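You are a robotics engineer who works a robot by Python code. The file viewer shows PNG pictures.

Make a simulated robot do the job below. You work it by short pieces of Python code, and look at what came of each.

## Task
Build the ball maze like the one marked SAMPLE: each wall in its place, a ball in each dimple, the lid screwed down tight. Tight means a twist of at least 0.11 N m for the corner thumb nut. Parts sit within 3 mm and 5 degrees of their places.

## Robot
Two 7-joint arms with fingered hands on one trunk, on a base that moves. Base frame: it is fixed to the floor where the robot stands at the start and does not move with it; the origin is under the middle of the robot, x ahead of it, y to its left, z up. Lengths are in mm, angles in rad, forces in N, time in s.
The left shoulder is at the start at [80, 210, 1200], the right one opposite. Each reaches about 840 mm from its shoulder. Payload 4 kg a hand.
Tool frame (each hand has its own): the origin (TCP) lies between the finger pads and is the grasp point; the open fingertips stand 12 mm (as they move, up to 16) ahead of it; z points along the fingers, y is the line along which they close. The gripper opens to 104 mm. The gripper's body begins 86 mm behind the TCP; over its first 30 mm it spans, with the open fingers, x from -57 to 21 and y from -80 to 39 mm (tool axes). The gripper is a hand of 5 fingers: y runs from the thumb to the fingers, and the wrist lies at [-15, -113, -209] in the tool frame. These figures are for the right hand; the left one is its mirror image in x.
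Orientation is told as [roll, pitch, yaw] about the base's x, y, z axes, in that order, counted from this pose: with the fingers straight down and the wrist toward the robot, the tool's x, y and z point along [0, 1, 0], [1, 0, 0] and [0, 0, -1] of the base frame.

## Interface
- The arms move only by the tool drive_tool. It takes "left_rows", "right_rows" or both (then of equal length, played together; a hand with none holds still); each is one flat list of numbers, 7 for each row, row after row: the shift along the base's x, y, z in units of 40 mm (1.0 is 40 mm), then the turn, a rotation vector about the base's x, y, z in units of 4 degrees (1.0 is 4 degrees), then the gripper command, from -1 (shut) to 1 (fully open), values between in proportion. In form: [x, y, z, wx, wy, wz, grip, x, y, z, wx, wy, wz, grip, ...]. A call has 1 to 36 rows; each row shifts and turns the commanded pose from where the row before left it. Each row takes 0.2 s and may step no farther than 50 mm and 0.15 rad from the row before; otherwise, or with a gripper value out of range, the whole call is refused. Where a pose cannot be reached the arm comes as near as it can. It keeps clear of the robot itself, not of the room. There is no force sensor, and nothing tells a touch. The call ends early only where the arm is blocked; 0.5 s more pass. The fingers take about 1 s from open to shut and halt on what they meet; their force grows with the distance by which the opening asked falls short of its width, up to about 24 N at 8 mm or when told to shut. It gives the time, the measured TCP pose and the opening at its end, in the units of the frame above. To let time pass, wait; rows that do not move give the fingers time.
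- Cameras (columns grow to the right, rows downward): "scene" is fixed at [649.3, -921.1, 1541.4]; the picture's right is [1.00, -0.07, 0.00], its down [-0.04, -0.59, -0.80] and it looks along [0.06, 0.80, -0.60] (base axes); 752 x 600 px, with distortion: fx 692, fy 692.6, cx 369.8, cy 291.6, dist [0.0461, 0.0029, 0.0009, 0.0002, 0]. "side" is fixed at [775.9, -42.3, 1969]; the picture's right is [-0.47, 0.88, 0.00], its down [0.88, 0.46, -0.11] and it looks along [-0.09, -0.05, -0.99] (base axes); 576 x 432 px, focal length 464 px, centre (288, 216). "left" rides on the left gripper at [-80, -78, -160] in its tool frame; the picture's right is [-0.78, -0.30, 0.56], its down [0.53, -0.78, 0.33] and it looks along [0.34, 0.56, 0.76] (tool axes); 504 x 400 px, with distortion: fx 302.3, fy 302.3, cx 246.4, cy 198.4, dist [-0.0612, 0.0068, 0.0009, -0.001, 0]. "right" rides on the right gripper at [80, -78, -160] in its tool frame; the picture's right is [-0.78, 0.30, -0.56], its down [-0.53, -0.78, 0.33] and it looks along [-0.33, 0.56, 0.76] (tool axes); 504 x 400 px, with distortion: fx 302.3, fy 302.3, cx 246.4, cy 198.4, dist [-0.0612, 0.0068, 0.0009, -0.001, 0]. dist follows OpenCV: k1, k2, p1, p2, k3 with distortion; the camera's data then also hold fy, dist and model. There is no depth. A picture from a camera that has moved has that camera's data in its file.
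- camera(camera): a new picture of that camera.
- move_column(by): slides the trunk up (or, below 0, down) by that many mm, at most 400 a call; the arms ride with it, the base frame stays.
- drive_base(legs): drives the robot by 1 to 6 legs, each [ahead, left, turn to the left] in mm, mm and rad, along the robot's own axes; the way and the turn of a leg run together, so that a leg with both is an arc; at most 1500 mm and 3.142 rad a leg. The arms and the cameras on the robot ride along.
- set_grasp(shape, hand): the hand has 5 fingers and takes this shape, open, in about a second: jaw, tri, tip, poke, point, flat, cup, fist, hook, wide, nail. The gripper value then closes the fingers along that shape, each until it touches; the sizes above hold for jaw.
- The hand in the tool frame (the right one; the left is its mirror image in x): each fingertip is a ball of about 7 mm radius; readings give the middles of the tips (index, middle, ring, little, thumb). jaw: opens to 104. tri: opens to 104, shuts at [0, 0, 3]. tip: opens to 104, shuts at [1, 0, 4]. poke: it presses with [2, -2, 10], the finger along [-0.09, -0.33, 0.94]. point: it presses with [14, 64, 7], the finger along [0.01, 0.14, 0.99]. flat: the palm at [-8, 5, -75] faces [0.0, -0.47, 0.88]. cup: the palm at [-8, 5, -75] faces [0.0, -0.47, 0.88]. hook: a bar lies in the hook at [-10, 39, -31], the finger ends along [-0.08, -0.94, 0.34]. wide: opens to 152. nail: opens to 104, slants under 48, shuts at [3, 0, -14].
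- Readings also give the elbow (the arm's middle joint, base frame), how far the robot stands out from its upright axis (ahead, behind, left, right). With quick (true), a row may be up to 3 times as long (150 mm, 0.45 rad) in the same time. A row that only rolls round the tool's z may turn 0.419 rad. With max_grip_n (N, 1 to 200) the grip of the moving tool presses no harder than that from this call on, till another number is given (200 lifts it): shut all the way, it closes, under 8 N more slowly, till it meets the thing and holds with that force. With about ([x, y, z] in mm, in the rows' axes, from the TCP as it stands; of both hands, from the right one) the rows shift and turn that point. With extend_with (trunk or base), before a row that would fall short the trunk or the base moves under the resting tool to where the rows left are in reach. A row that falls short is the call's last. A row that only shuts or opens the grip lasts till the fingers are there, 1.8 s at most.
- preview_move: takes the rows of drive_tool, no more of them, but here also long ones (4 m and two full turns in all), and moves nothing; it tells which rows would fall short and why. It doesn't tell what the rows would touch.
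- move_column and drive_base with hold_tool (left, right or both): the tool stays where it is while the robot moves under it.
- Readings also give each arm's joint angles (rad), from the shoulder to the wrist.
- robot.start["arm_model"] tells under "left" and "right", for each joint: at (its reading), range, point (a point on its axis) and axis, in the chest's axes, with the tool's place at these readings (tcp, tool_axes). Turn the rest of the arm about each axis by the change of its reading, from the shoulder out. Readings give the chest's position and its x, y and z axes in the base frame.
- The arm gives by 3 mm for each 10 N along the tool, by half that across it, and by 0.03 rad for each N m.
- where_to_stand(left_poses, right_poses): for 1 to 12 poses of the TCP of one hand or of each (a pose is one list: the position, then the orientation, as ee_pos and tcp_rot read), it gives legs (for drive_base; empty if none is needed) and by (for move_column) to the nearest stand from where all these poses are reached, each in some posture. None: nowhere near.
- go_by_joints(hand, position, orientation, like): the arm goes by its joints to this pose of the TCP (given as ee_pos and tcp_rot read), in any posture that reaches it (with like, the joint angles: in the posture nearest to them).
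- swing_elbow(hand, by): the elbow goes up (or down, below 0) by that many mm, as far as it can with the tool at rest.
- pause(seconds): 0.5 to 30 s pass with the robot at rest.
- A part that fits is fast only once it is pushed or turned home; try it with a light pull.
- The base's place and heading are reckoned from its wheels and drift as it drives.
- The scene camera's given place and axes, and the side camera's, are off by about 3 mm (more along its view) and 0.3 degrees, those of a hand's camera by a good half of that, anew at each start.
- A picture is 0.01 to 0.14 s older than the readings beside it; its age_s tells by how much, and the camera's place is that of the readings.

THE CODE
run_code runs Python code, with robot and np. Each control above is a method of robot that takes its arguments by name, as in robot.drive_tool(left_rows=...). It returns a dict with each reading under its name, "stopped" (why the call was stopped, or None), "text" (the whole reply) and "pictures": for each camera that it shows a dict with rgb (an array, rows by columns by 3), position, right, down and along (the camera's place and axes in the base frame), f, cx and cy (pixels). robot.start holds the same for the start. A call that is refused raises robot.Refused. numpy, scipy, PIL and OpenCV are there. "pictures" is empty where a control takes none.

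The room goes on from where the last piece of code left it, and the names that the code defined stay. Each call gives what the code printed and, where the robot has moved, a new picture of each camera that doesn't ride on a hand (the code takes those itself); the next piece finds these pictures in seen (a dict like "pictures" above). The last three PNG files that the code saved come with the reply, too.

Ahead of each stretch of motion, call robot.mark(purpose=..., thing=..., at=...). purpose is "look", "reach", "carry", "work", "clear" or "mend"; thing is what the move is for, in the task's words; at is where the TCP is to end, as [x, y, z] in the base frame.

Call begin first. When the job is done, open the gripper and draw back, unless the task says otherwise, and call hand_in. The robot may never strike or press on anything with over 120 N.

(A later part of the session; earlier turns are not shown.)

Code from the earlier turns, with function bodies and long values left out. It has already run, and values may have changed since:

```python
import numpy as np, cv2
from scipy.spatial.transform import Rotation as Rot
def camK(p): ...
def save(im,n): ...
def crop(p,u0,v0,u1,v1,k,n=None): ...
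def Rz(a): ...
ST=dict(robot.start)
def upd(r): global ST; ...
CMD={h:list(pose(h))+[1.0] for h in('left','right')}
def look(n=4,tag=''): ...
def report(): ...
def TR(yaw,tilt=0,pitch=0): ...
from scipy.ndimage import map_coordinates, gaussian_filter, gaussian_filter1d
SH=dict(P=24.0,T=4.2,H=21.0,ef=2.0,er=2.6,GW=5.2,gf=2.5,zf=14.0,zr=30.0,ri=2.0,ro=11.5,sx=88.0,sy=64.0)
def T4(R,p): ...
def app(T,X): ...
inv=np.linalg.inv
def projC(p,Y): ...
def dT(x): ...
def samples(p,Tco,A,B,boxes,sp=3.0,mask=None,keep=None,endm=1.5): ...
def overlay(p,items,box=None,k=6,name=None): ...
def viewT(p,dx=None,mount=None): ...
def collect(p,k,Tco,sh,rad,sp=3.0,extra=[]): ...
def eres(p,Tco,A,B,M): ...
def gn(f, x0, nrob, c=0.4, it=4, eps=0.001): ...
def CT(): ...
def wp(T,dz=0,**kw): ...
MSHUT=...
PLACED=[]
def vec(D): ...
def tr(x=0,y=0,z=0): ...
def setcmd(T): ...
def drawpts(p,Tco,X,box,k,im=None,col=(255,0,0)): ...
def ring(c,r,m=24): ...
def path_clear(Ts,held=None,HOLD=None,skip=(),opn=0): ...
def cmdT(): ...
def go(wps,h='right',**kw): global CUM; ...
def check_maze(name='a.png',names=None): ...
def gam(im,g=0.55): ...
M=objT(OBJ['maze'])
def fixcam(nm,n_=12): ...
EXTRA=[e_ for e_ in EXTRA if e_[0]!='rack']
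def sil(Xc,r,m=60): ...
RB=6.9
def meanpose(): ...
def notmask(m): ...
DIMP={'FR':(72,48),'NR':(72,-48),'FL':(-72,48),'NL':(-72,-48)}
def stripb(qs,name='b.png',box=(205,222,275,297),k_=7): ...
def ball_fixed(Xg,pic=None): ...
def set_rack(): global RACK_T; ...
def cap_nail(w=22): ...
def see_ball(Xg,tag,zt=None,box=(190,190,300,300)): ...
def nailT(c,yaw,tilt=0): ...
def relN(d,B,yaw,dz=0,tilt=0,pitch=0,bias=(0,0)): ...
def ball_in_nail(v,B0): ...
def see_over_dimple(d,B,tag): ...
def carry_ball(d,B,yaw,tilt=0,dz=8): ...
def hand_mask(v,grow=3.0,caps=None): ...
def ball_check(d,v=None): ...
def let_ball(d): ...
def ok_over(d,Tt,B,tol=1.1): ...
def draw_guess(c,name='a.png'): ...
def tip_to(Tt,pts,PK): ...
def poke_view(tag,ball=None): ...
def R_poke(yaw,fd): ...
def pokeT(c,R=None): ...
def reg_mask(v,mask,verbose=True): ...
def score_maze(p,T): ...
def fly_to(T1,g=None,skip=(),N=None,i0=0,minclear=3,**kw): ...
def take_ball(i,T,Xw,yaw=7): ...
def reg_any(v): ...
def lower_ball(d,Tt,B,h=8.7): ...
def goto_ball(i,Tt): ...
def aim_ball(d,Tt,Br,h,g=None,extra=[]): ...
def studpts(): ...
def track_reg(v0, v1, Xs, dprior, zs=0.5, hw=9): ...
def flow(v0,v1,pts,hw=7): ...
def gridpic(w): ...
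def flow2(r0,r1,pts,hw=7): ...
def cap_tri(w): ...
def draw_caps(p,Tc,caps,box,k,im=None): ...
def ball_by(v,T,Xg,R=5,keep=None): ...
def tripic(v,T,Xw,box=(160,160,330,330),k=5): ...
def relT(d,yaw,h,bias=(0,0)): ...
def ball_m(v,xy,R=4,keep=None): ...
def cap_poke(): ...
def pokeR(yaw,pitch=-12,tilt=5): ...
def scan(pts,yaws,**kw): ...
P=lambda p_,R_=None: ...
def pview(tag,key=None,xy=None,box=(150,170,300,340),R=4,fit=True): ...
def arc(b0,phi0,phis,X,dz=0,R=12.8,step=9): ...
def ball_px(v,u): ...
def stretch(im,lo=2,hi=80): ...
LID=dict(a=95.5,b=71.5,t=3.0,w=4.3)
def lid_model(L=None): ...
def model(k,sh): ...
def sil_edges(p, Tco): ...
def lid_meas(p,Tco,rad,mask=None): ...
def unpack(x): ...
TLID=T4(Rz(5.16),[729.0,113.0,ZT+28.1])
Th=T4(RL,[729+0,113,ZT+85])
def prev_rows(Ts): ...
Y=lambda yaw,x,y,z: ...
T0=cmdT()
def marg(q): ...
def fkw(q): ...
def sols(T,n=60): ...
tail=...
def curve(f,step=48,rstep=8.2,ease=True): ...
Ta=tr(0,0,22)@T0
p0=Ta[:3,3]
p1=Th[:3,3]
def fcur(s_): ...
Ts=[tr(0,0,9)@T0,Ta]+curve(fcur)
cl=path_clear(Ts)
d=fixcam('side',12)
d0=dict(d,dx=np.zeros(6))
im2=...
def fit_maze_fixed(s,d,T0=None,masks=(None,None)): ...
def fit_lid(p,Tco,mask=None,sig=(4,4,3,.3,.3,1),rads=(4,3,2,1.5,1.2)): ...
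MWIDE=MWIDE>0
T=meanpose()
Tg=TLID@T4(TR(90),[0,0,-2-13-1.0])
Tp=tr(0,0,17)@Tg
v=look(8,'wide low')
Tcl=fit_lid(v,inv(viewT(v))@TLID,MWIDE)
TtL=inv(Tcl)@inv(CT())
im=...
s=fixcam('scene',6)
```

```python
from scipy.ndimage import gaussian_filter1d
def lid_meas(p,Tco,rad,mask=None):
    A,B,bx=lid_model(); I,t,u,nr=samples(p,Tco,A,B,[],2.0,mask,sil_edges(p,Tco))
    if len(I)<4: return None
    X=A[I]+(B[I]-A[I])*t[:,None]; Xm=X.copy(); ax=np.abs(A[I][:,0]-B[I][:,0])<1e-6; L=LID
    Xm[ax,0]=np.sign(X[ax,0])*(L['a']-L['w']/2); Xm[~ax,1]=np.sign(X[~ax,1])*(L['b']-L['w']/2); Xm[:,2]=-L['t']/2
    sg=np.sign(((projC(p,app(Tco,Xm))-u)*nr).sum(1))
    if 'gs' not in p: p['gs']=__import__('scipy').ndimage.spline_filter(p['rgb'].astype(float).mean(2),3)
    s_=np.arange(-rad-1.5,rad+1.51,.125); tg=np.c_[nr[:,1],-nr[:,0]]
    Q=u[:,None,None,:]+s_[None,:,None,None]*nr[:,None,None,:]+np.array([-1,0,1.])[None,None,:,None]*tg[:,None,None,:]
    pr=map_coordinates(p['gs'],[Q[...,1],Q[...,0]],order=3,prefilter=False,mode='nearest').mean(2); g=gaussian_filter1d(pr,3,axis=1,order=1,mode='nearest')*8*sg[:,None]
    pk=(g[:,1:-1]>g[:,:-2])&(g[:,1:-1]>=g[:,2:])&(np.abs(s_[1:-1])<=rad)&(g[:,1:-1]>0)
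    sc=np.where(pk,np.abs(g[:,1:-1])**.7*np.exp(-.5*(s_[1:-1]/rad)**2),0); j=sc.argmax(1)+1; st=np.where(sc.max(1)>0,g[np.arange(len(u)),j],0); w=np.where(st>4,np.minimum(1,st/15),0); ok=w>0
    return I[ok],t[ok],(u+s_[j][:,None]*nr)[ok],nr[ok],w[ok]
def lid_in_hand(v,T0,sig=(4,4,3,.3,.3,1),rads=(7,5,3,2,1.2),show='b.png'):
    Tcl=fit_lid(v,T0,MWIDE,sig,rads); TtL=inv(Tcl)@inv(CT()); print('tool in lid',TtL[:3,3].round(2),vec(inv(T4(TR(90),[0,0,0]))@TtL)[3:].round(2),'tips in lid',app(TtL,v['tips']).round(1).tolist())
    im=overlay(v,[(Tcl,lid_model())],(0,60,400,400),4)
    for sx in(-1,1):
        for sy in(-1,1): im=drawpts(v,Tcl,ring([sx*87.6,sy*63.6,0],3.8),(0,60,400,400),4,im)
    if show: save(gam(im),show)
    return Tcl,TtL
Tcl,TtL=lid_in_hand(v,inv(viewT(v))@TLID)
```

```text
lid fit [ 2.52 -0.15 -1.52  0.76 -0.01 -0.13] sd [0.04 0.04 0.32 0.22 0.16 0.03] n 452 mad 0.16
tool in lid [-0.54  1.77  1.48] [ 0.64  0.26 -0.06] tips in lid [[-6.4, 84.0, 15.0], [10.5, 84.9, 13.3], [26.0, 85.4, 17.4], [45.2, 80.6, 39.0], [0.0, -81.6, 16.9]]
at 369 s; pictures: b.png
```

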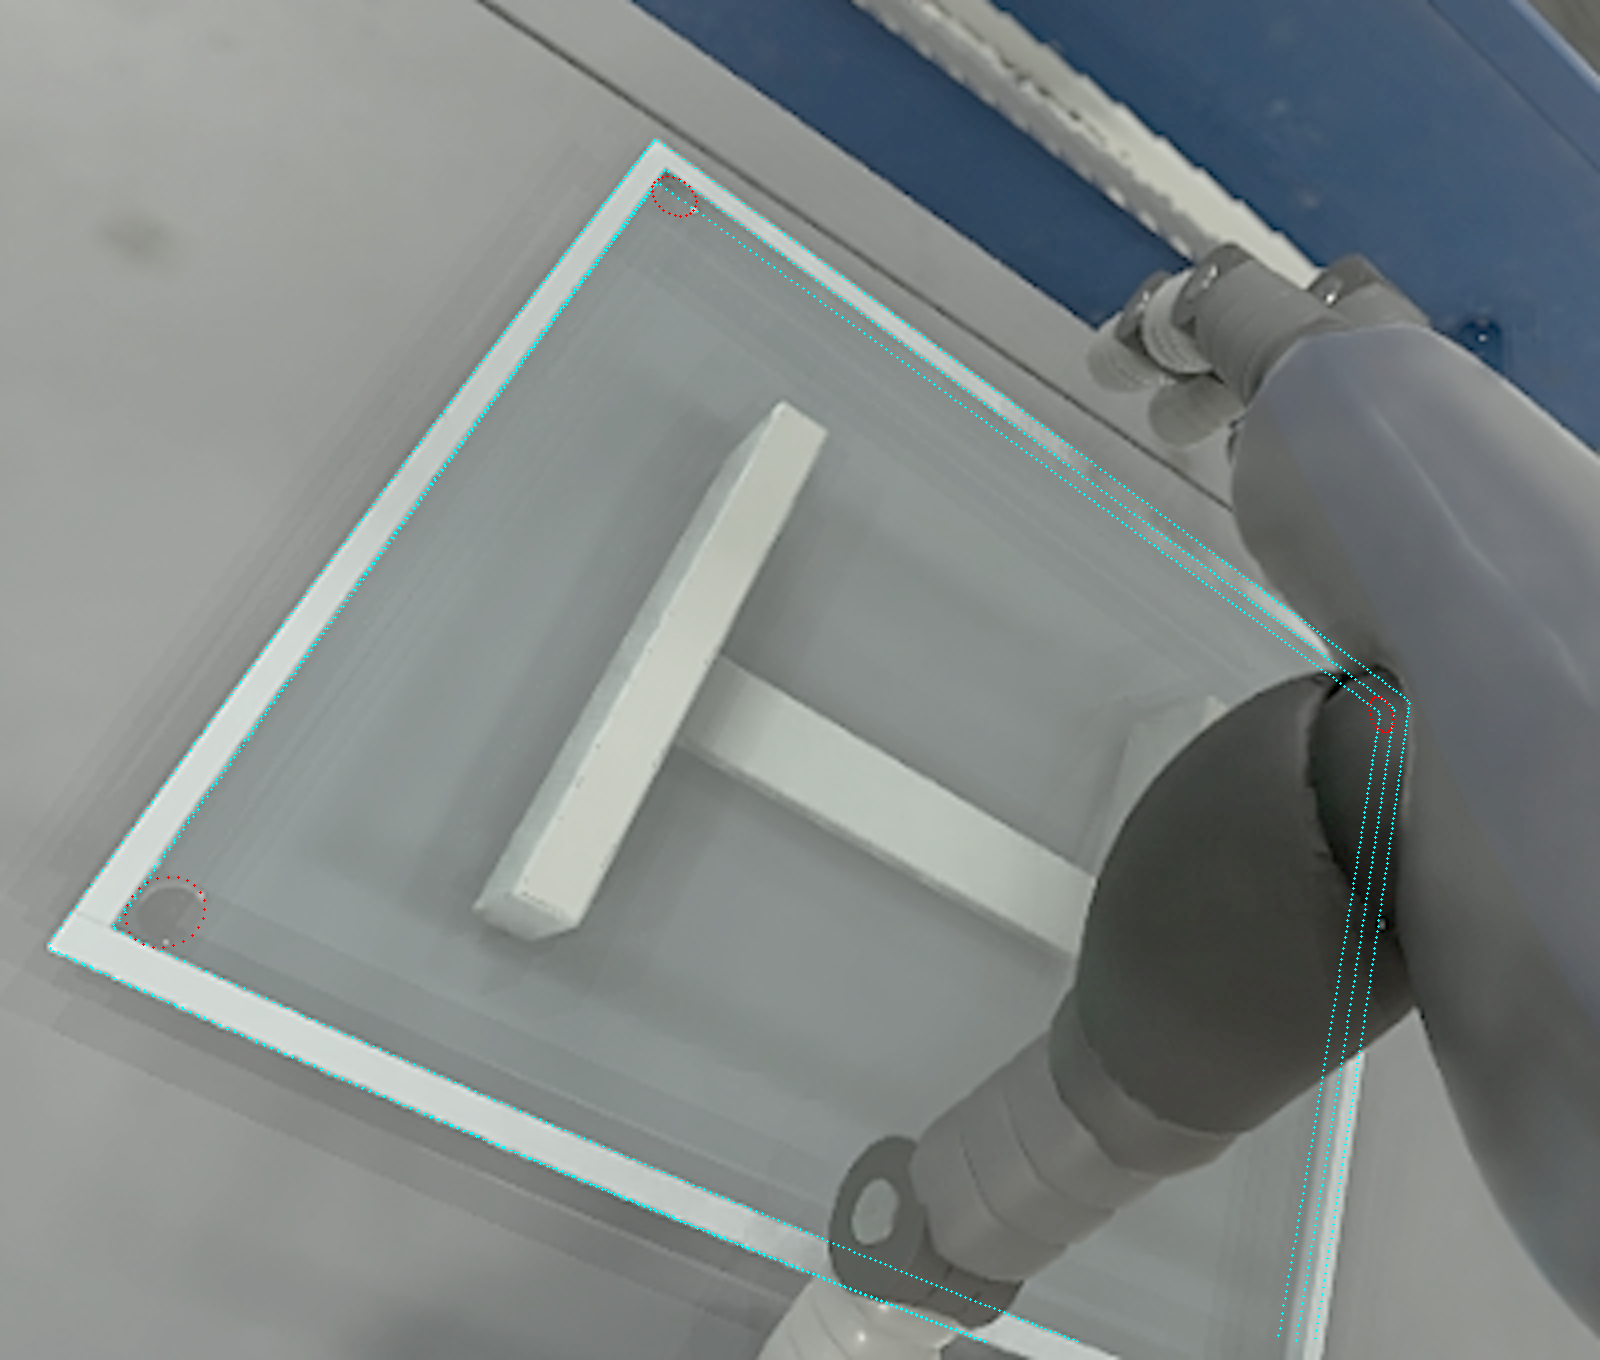

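```python
def sil_edges(p,Tco):
    A,B,bx=lid_model(); C=inv(Tco)[:3,3]; keep=[]
    for i in range(16):
        m=(A[i]+B[i])/2; nrm=np.zeros(3); ax=0 if abs(A[i][0]-B[i][0])<1e-6 else 1; nrm[ax]=np.sign(m[ax]); top=(i//4)%2==0
        keep.append(bool(((C-m)@nrm>0)!=top) if i<8 else top)
    return keep
MWIDE=np.zeros(MSHUT.shape,np.uint8); cv2.fillPoly(MWIDE,[np.int32([[266,145],[300,115],[360,130],[504,240],[504,400],[385,400],[352,322],[335,330],[306,352],[262,392],[250,400],[180,400],[198,378],[203,345],[228,340],[258,305],[264,265],[290,238],[328,222],[304,185],[300,175],[283,175],[268,160]])],1); MWIDE=MWIDE>0
Tcl,TtL=lid_in_hand(v,inv(viewT(v))@TLID,sig=(4,4,3,1,1,1))
# distal link directions from the knuckle marks
def rayT(v,u): d=np.r_[cv2.undistortPoints(np.array([[u]],float),*camK(v))[0,0],1]; Tc=CT(); return Tc[:3,3],Tc[:3,:3]@d
for nm,u,xs in (('thumb IP',(219,362),7.5),('idx DIP',(284.5,136),13.5)):
    o,dd=rayT(v,u); print(nm,(o+dd*(xs-o[0])/dd[0]).round(1))
```

```text
lid fit [ 2.55 -0.24 -0.67  0.36 -0.24 -0.15] sd [0.03 0.03 0.1  0.11 0.09 0.03] n 592 mad 0.18
tool in lid [-0.56  1.83  0.64] [ 0.24  0.48 -0.09] tips in lid [[-6.4, 84.0, 14.7], [10.5, 84.9, 13.0], [26.0, 85.3, 17.1], [45.2, 80.5, 38.5], [0.1, -81.6, 15.5]]
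thumb IP [  7.5 -66.3 -28.6]
idx DIP [ 13.5  79.2 -28.6]
at 369 s; pictures: b.png
```

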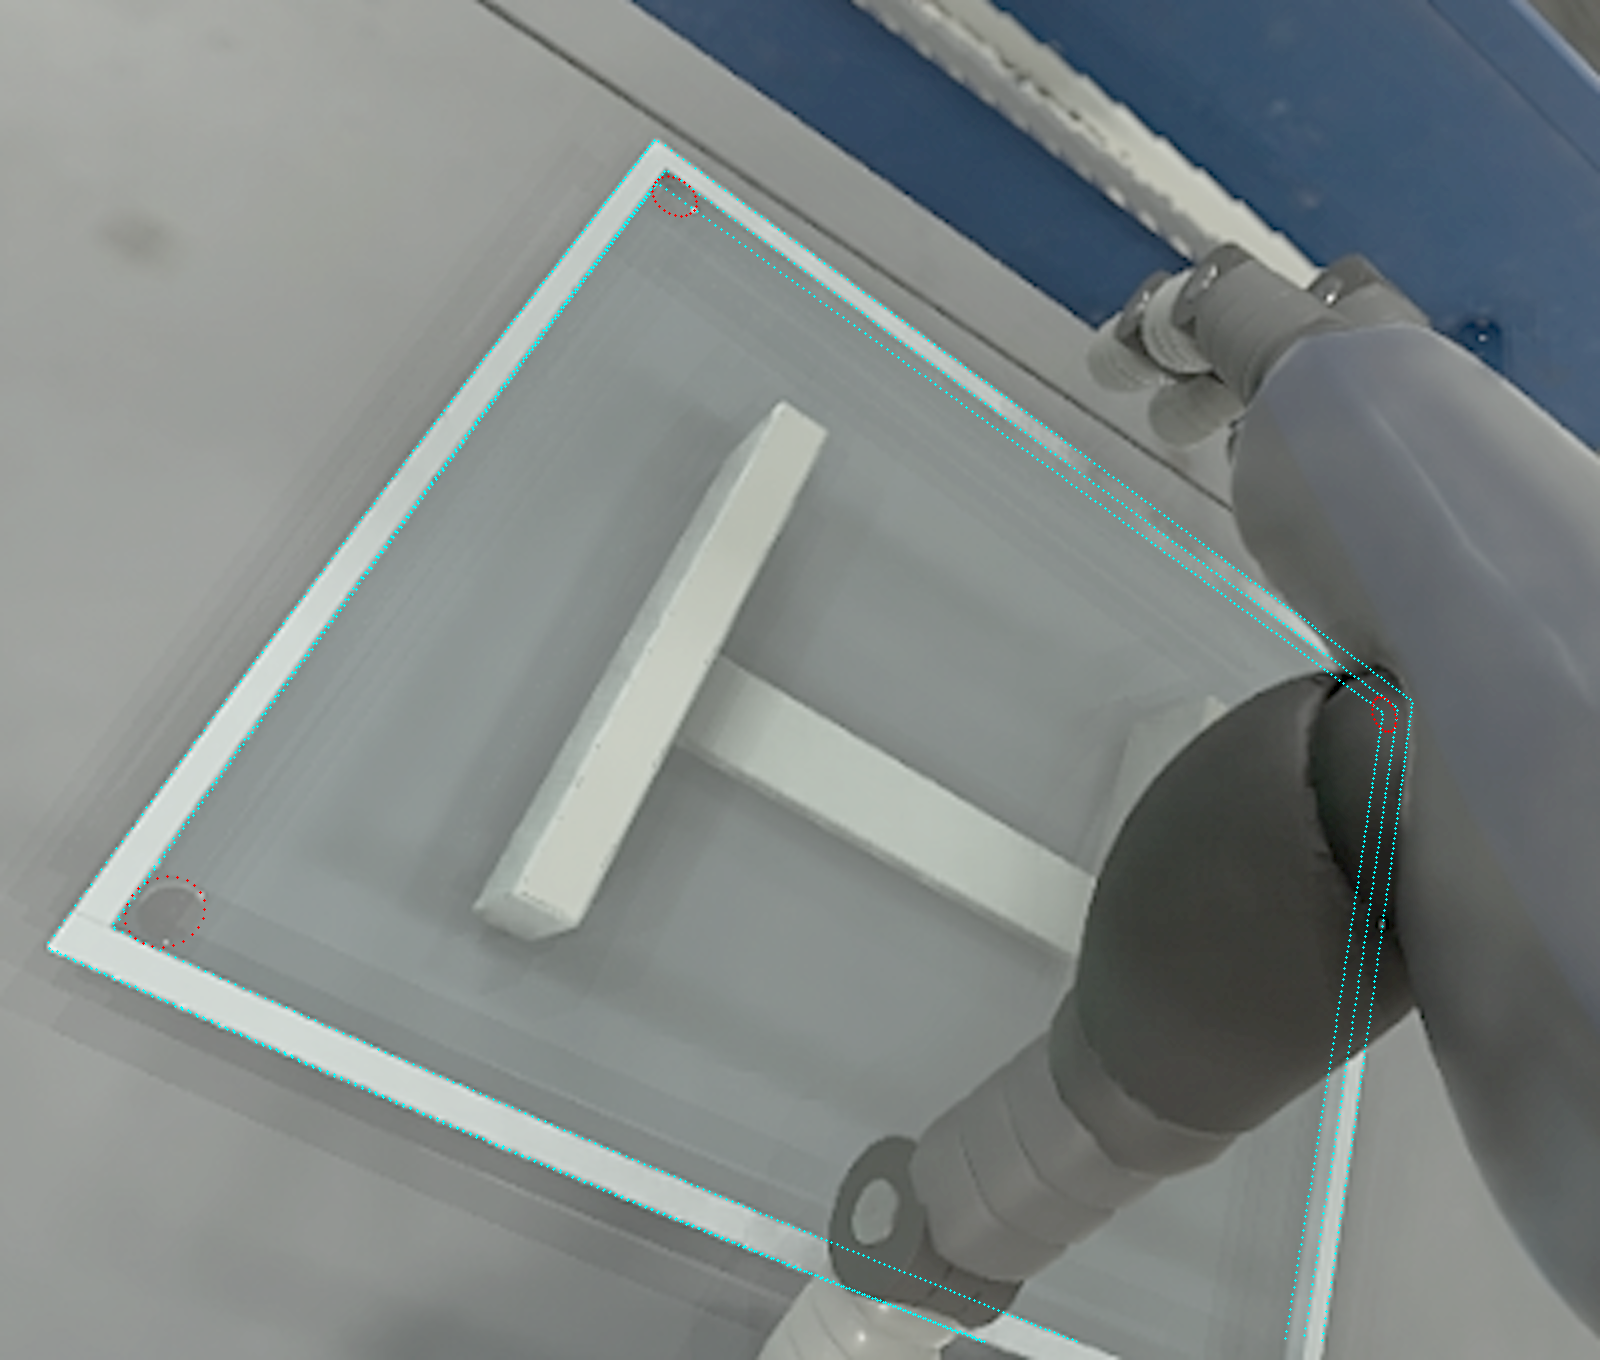

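```python
setcmd(TLID@TtL); Tg=TLID@T4(TR(90),[-4.0,-0.3,-15.3])
go([wp(Tg,8,step=9),wp(Tg,step=5)]); report(); print(ST['right_fingertips'])
v=look(8,'wide at'); v['dx']=np.zeros(6); Tcl,TtL=lid_in_hand(v,inv(Tg@CT())@TLID,sig=(4,4,3,1,1,1))
s=fixcam('scene',6); save(gam(crop(s,300,140,450,270,7)),'a.png')
```

```text
t 369.4 tcp [724.5 110.9 913. ] [-0.29 -0.34 95.23] | cam [724.  112.1 914.2] [-0.34 -0.46 95.25] | cmd [725.  112.3 913.4] [ 0.    0.   95.16] 
  w 151.6 tips [5.8, 82.1, -14.4] [-0.4, -83.5, -14.5] elbow [461.9, -54.8, 1045.2] q [-0.733, 0.511, 0.888, 1.457, 0.253, -1.663, -1.356] chest z 1310.5
[[5.8, 82.1, -14.4], [-11.1, 83.0, -12.8], [-26.6, 83.4, -17.0], [-45.6, 78.4, -38.6], [-0.4, -83.5, -14.5]]
 lid fit [ 1.1   0.87 -1.6   0.78 -0.6  -0.16] sd [0.03 0.04 0.14 0.22 0.17 0.03] n 526 mad 0.18
tool in lid [ -5.24  -1.37 -13.63] [ 0.78  0.6  -0.16] tips in lid [[-11.1, 80.9, -0.3], [5.8, 81.8, -2.1], [21.3, 82.3, 2.0], [40.5, 77.7, 23.4], [-4.4, -84.7, 2.0]]
at 369 s; pictures: scene, side, b.png, a.png
```

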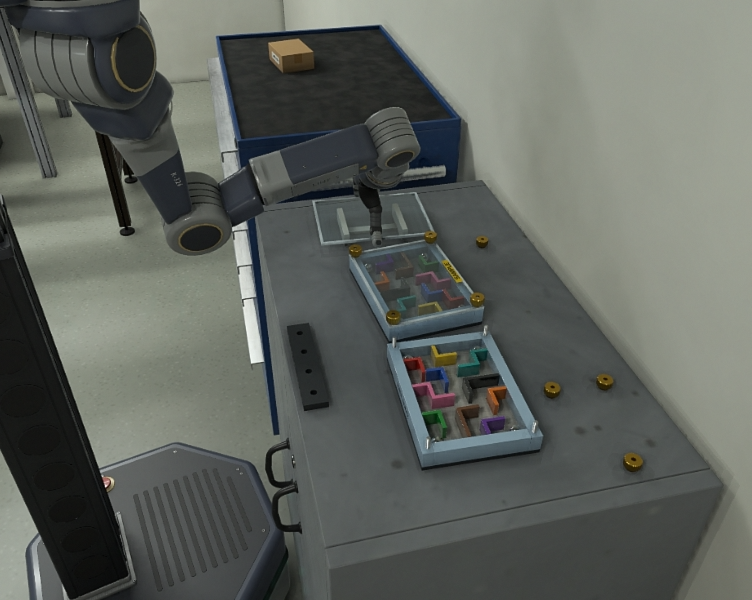

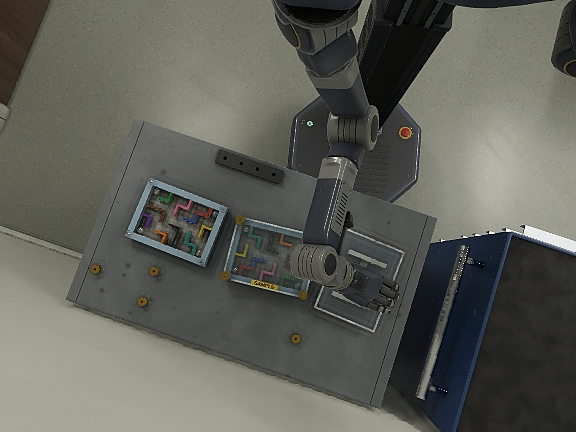

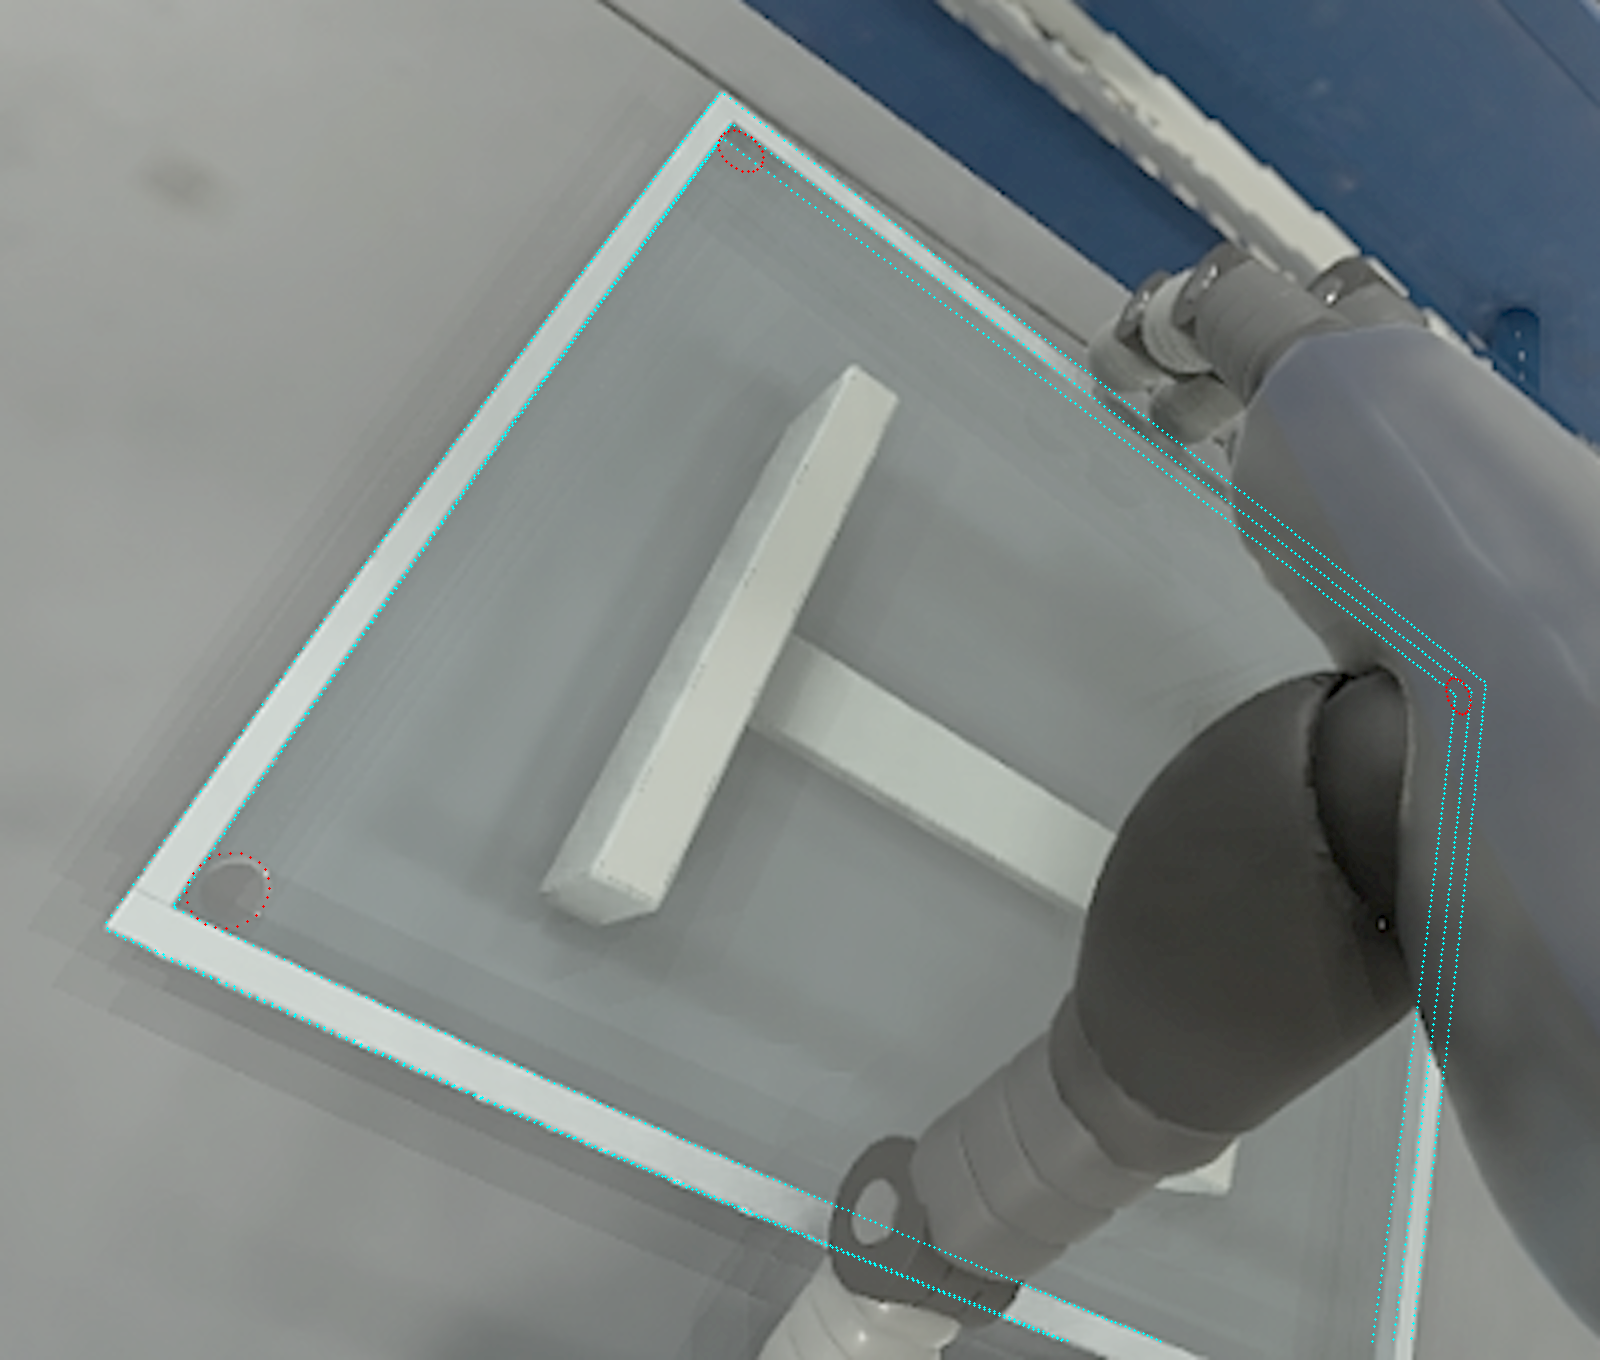

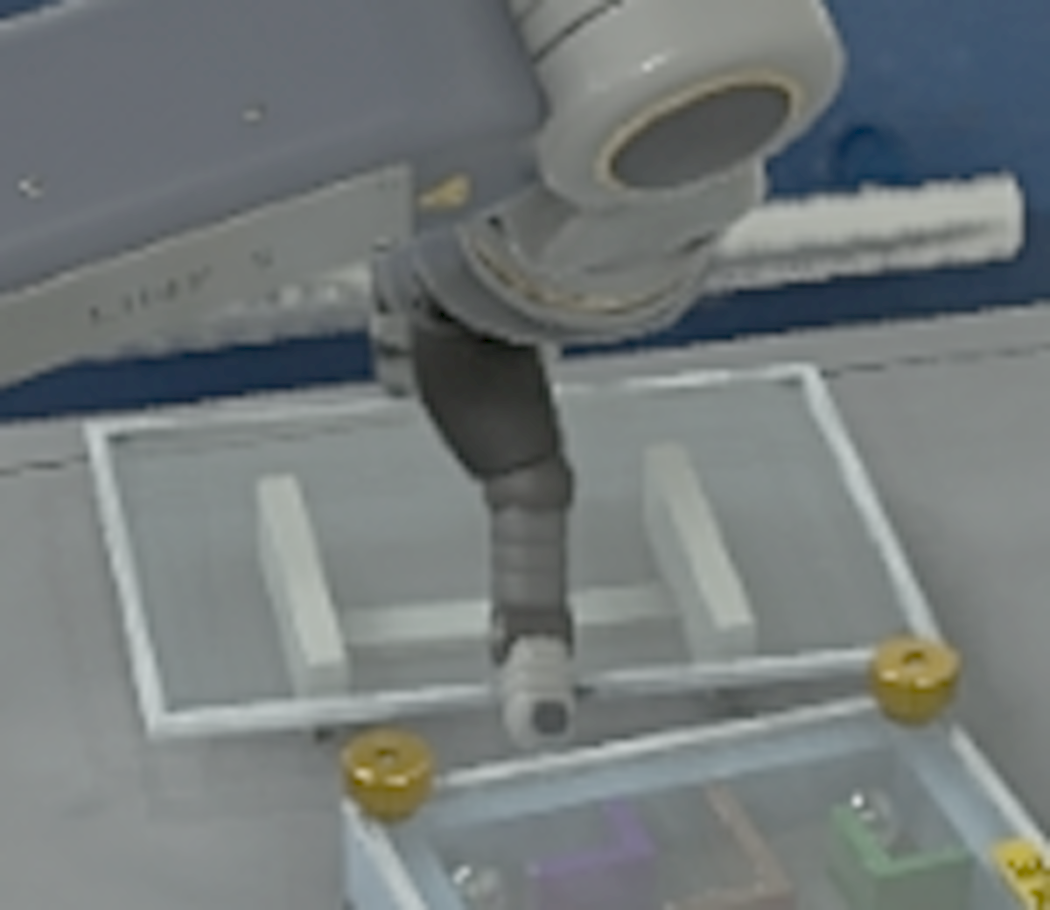

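```python
setcmd(TLID@TtL); Tg=TLID@tr(0,1.0,-3.2)@TtL
go([wp(Tg),dict(g=-1.0),dict(g=-1.0)],max_grip_n=14); report(); print(ST['right_fingertips'])
v=look(8,'wide shut'); v['dx']=np.zeros(6); Tcl,TtL=lid_in_hand(v,inv(Tg@CT())@TLID,sig=(4,4,3,1,1,2))
s=fixcam('scene',6); save(gam(crop(s,300,140,450,270,7)),'a.png')
```

```text
t 370.8 tcp [725.2 111.3 913.5] [-0.29  0.   95.05] | cam [724.5 112.1 912.2] [-0.37 -0.15 95.18] | cmd [723.8 112.2 911.9] [ 0.6   0.77 95.32] 
  w 145.5 tips [5.6, 80.1, -11.6] [0.4, -81.1, -12.7] elbow [462.5, -54.8, 1040.8] q [-0.73, 0.515, 0.883, 1.449, 0.246, -1.656, -1.356] chest z 1311.3
[[5.6, 80.1, -11.6], [-11.9, 78.7, -9.3], [-28.2, 80.8, -14.0], [-43.7, 70.3, -29.5], [0.4, -81.1, -12.7]]
 lid fit [-0.53  0.7  -1.51  0.66 -0.09  0.01] sd [0.04 0.03 0.14 0.22 0.17 0.03] n 531 mad 0.18
tool in lid [ -4.74  -1.25 -15.3 ] [ 1.44  0.69 -0.15] tips in lid [[-10.4, 79.1, -5.6], [7.1, 77.7, -8.1], [23.4, 79.9, -3.7], [39.1, 69.9, 11.9], [-4.8, -82.0, -0.6]]
at 371 s; pictures: scene, side, b.png, a.png
```

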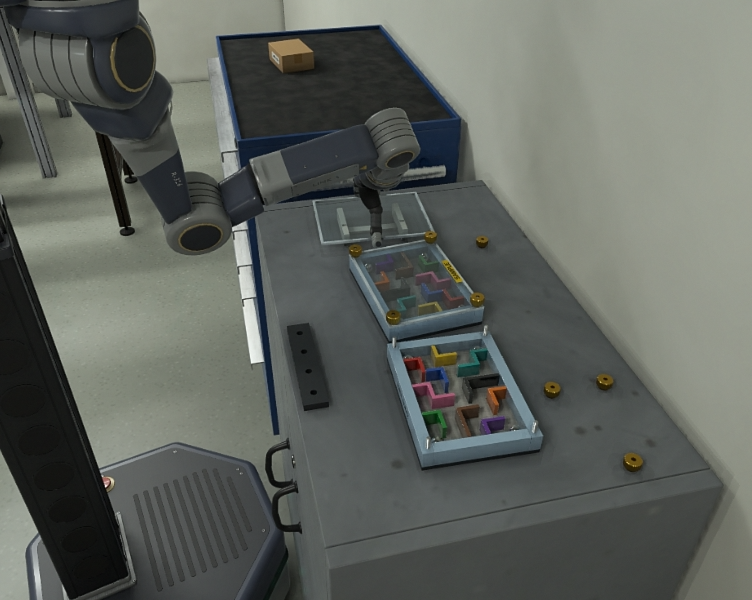

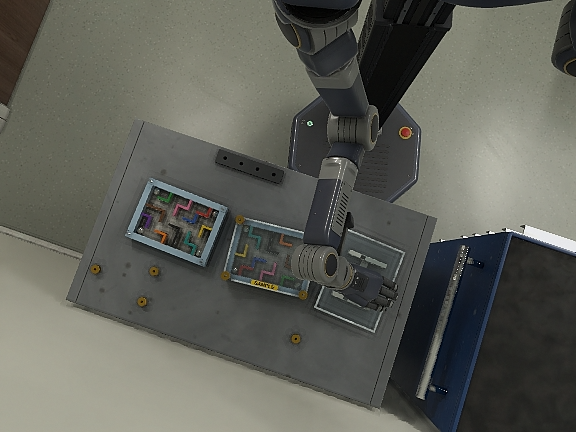

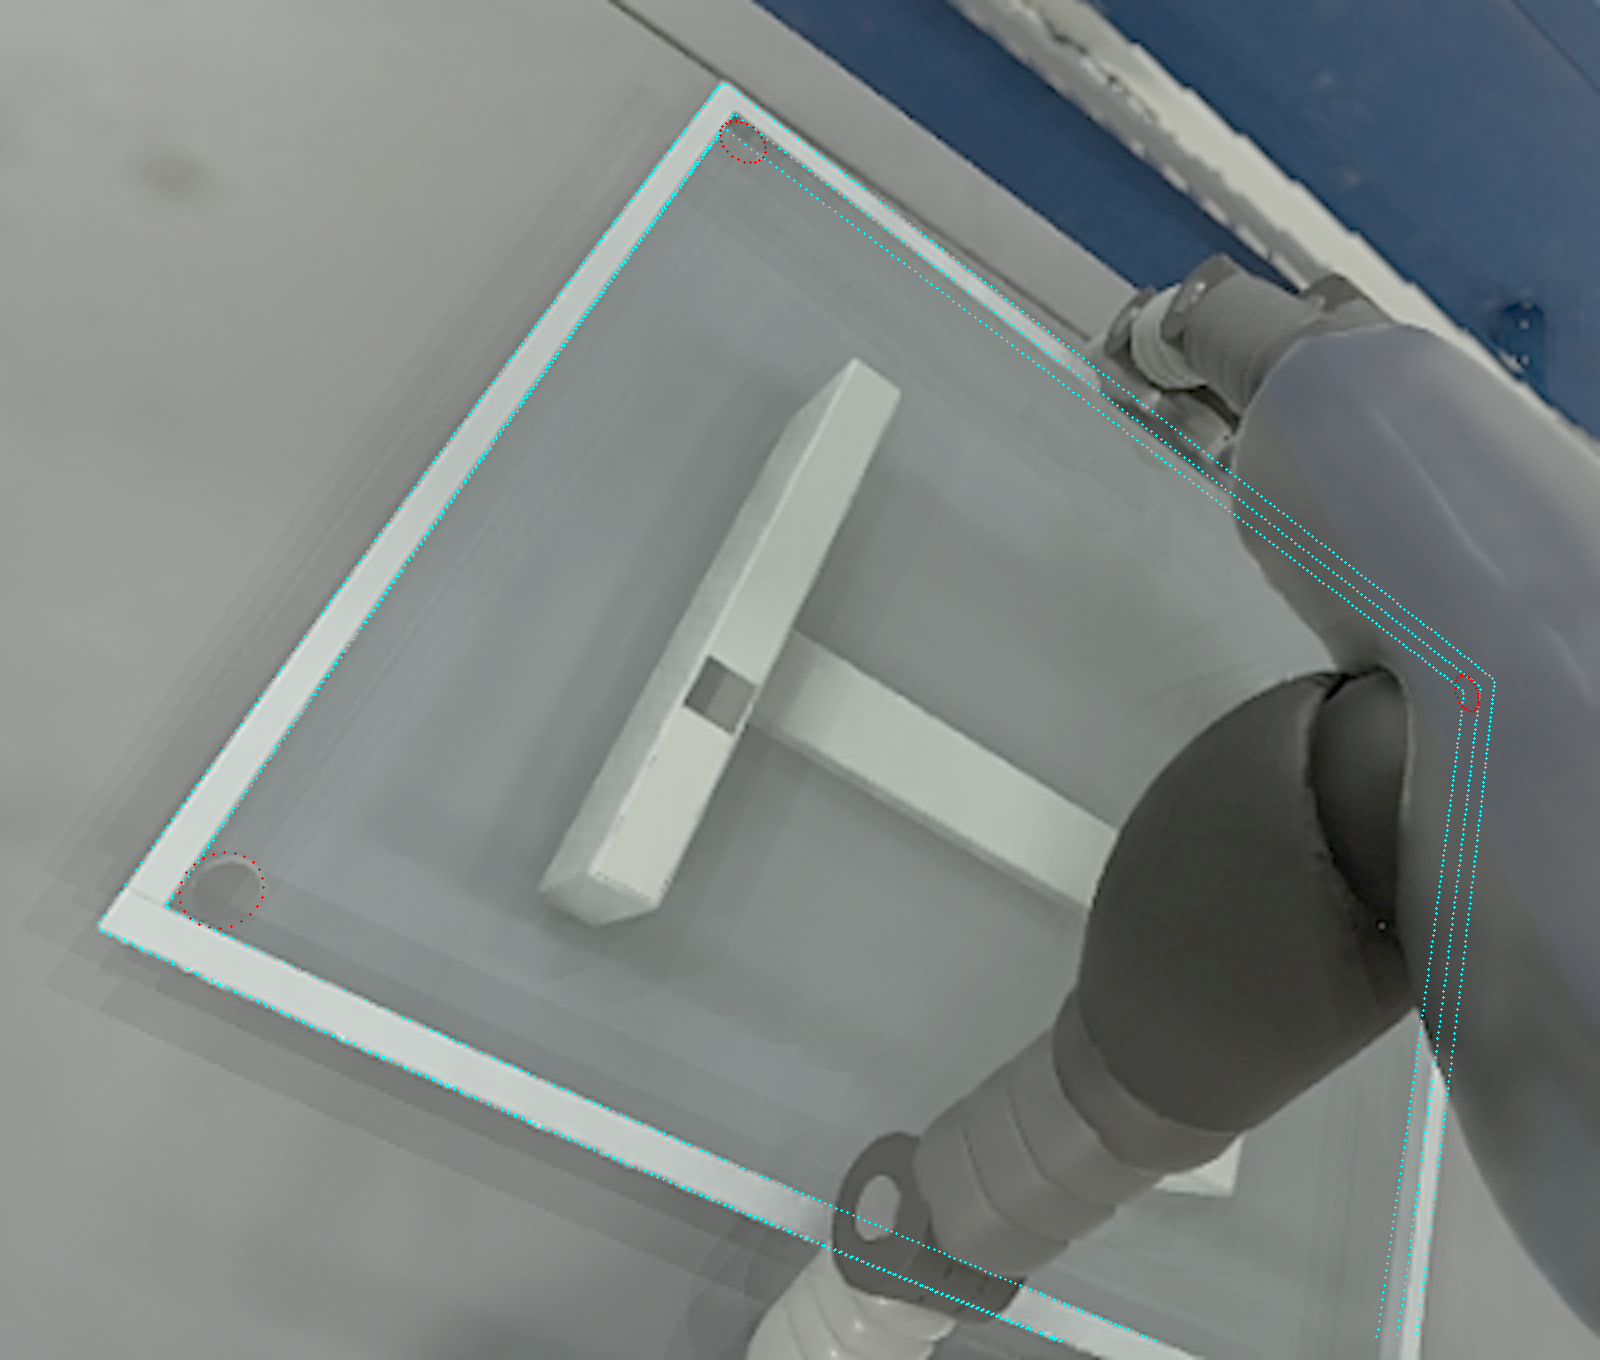

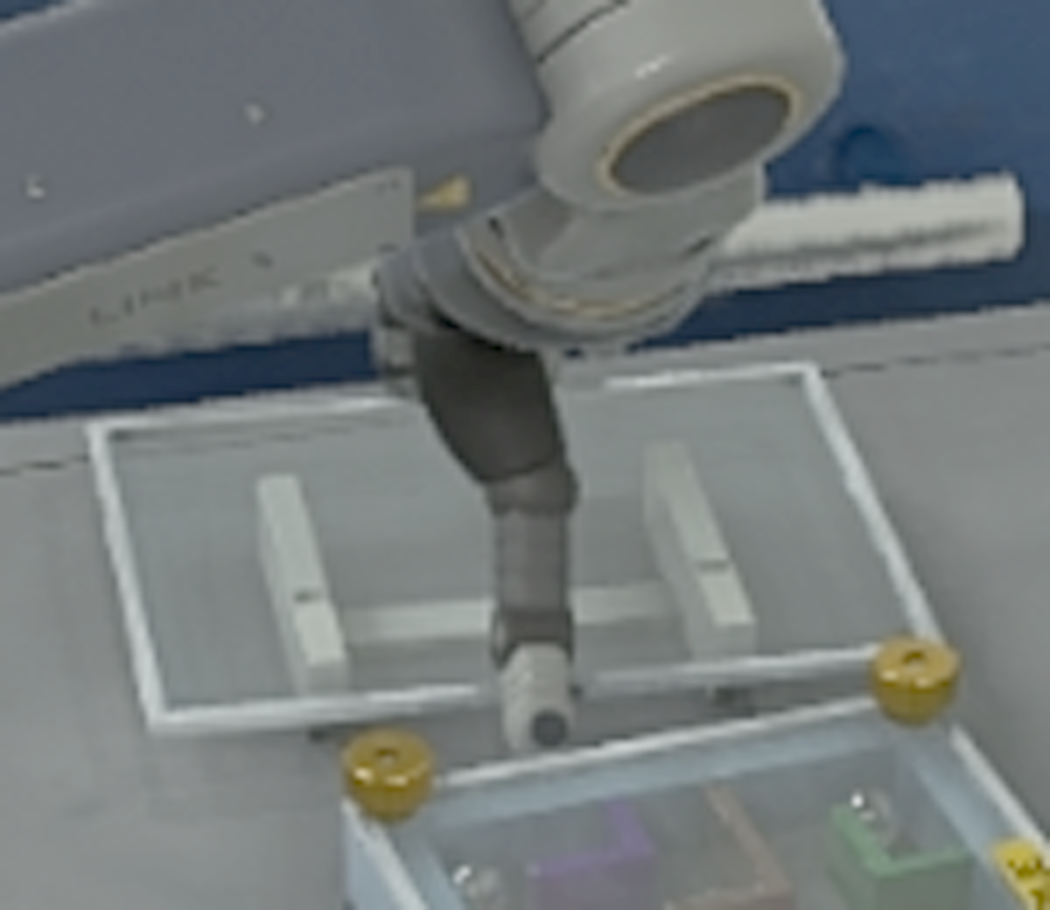

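```python
TclS=Tcl.copy(); robot.mark(purpose='carry',thing='lid',at=[float(z) for z in app(M,[0,0,20])])
go([wp(cmdT(),12,step=6)]); report(); print(ST['right_fingertips'])
v=look(8,'lid up'); v['dx']=np.zeros(6); Tcl,TtL=lid_in_hand(v,Tcl,sig=(4,4,6,4,4,2),rads=(12,8,5,3,2,1.2))
s=fixcam('scene',6); save(gam(crop(s,300,130,450,270,7)),'a.png'); T=meanpose(); print('lid in world',vec(inv(TLID)@T@inv(TtL)).round(2))
```

```text
t 371.7 tcp [725.8 112.4 923.6] [-0.29 -0.29 95.  ] | cam [725.4 112.1 922.9] [-0.28 -0.43 95.18] | cmd [723.8 112.2 923.9] [ 0.6   0.77 95.32] 
  w 143.3 tips [6.2, 75.8, -9.0] [0.0, -75.9, -8.7] elbow [463.9, -51.4, 1044.6] q [-0.728, 0.525, 0.876, 1.471, 0.244, -1.684, -1.342] chest z 1310.3
[[6.2, 75.8, -9.0], [-10.6, 74.9, -7.0], [-28.5, 77.7, -12.5], [-43.5, 70.2, -28.5], [0.0, -75.9, -8.7]]
 lid fit [ 0.01 -4.67 -5.17  3.21 -0.78  0.06] sd [0.04 0.05 0.14 0.25 0.18 0.03] n 543 mad 0.2
tool in lid [ -4.88   2.85 -10.23] [ 4.65  1.47 -0.07] tips in lid [[-11.0, 79.1, -7.2], [5.7, 78.1, -9.6], [23.8, 81.3, -4.8], [39.2, 75.1, 11.4], [-4.5, -72.1, 4.6]]
lid in world [ 1.1  -4.21  4.59  5.01 -1.76 -0.14]
at 372 s; pictures: scene, side, b.png, a.png
```

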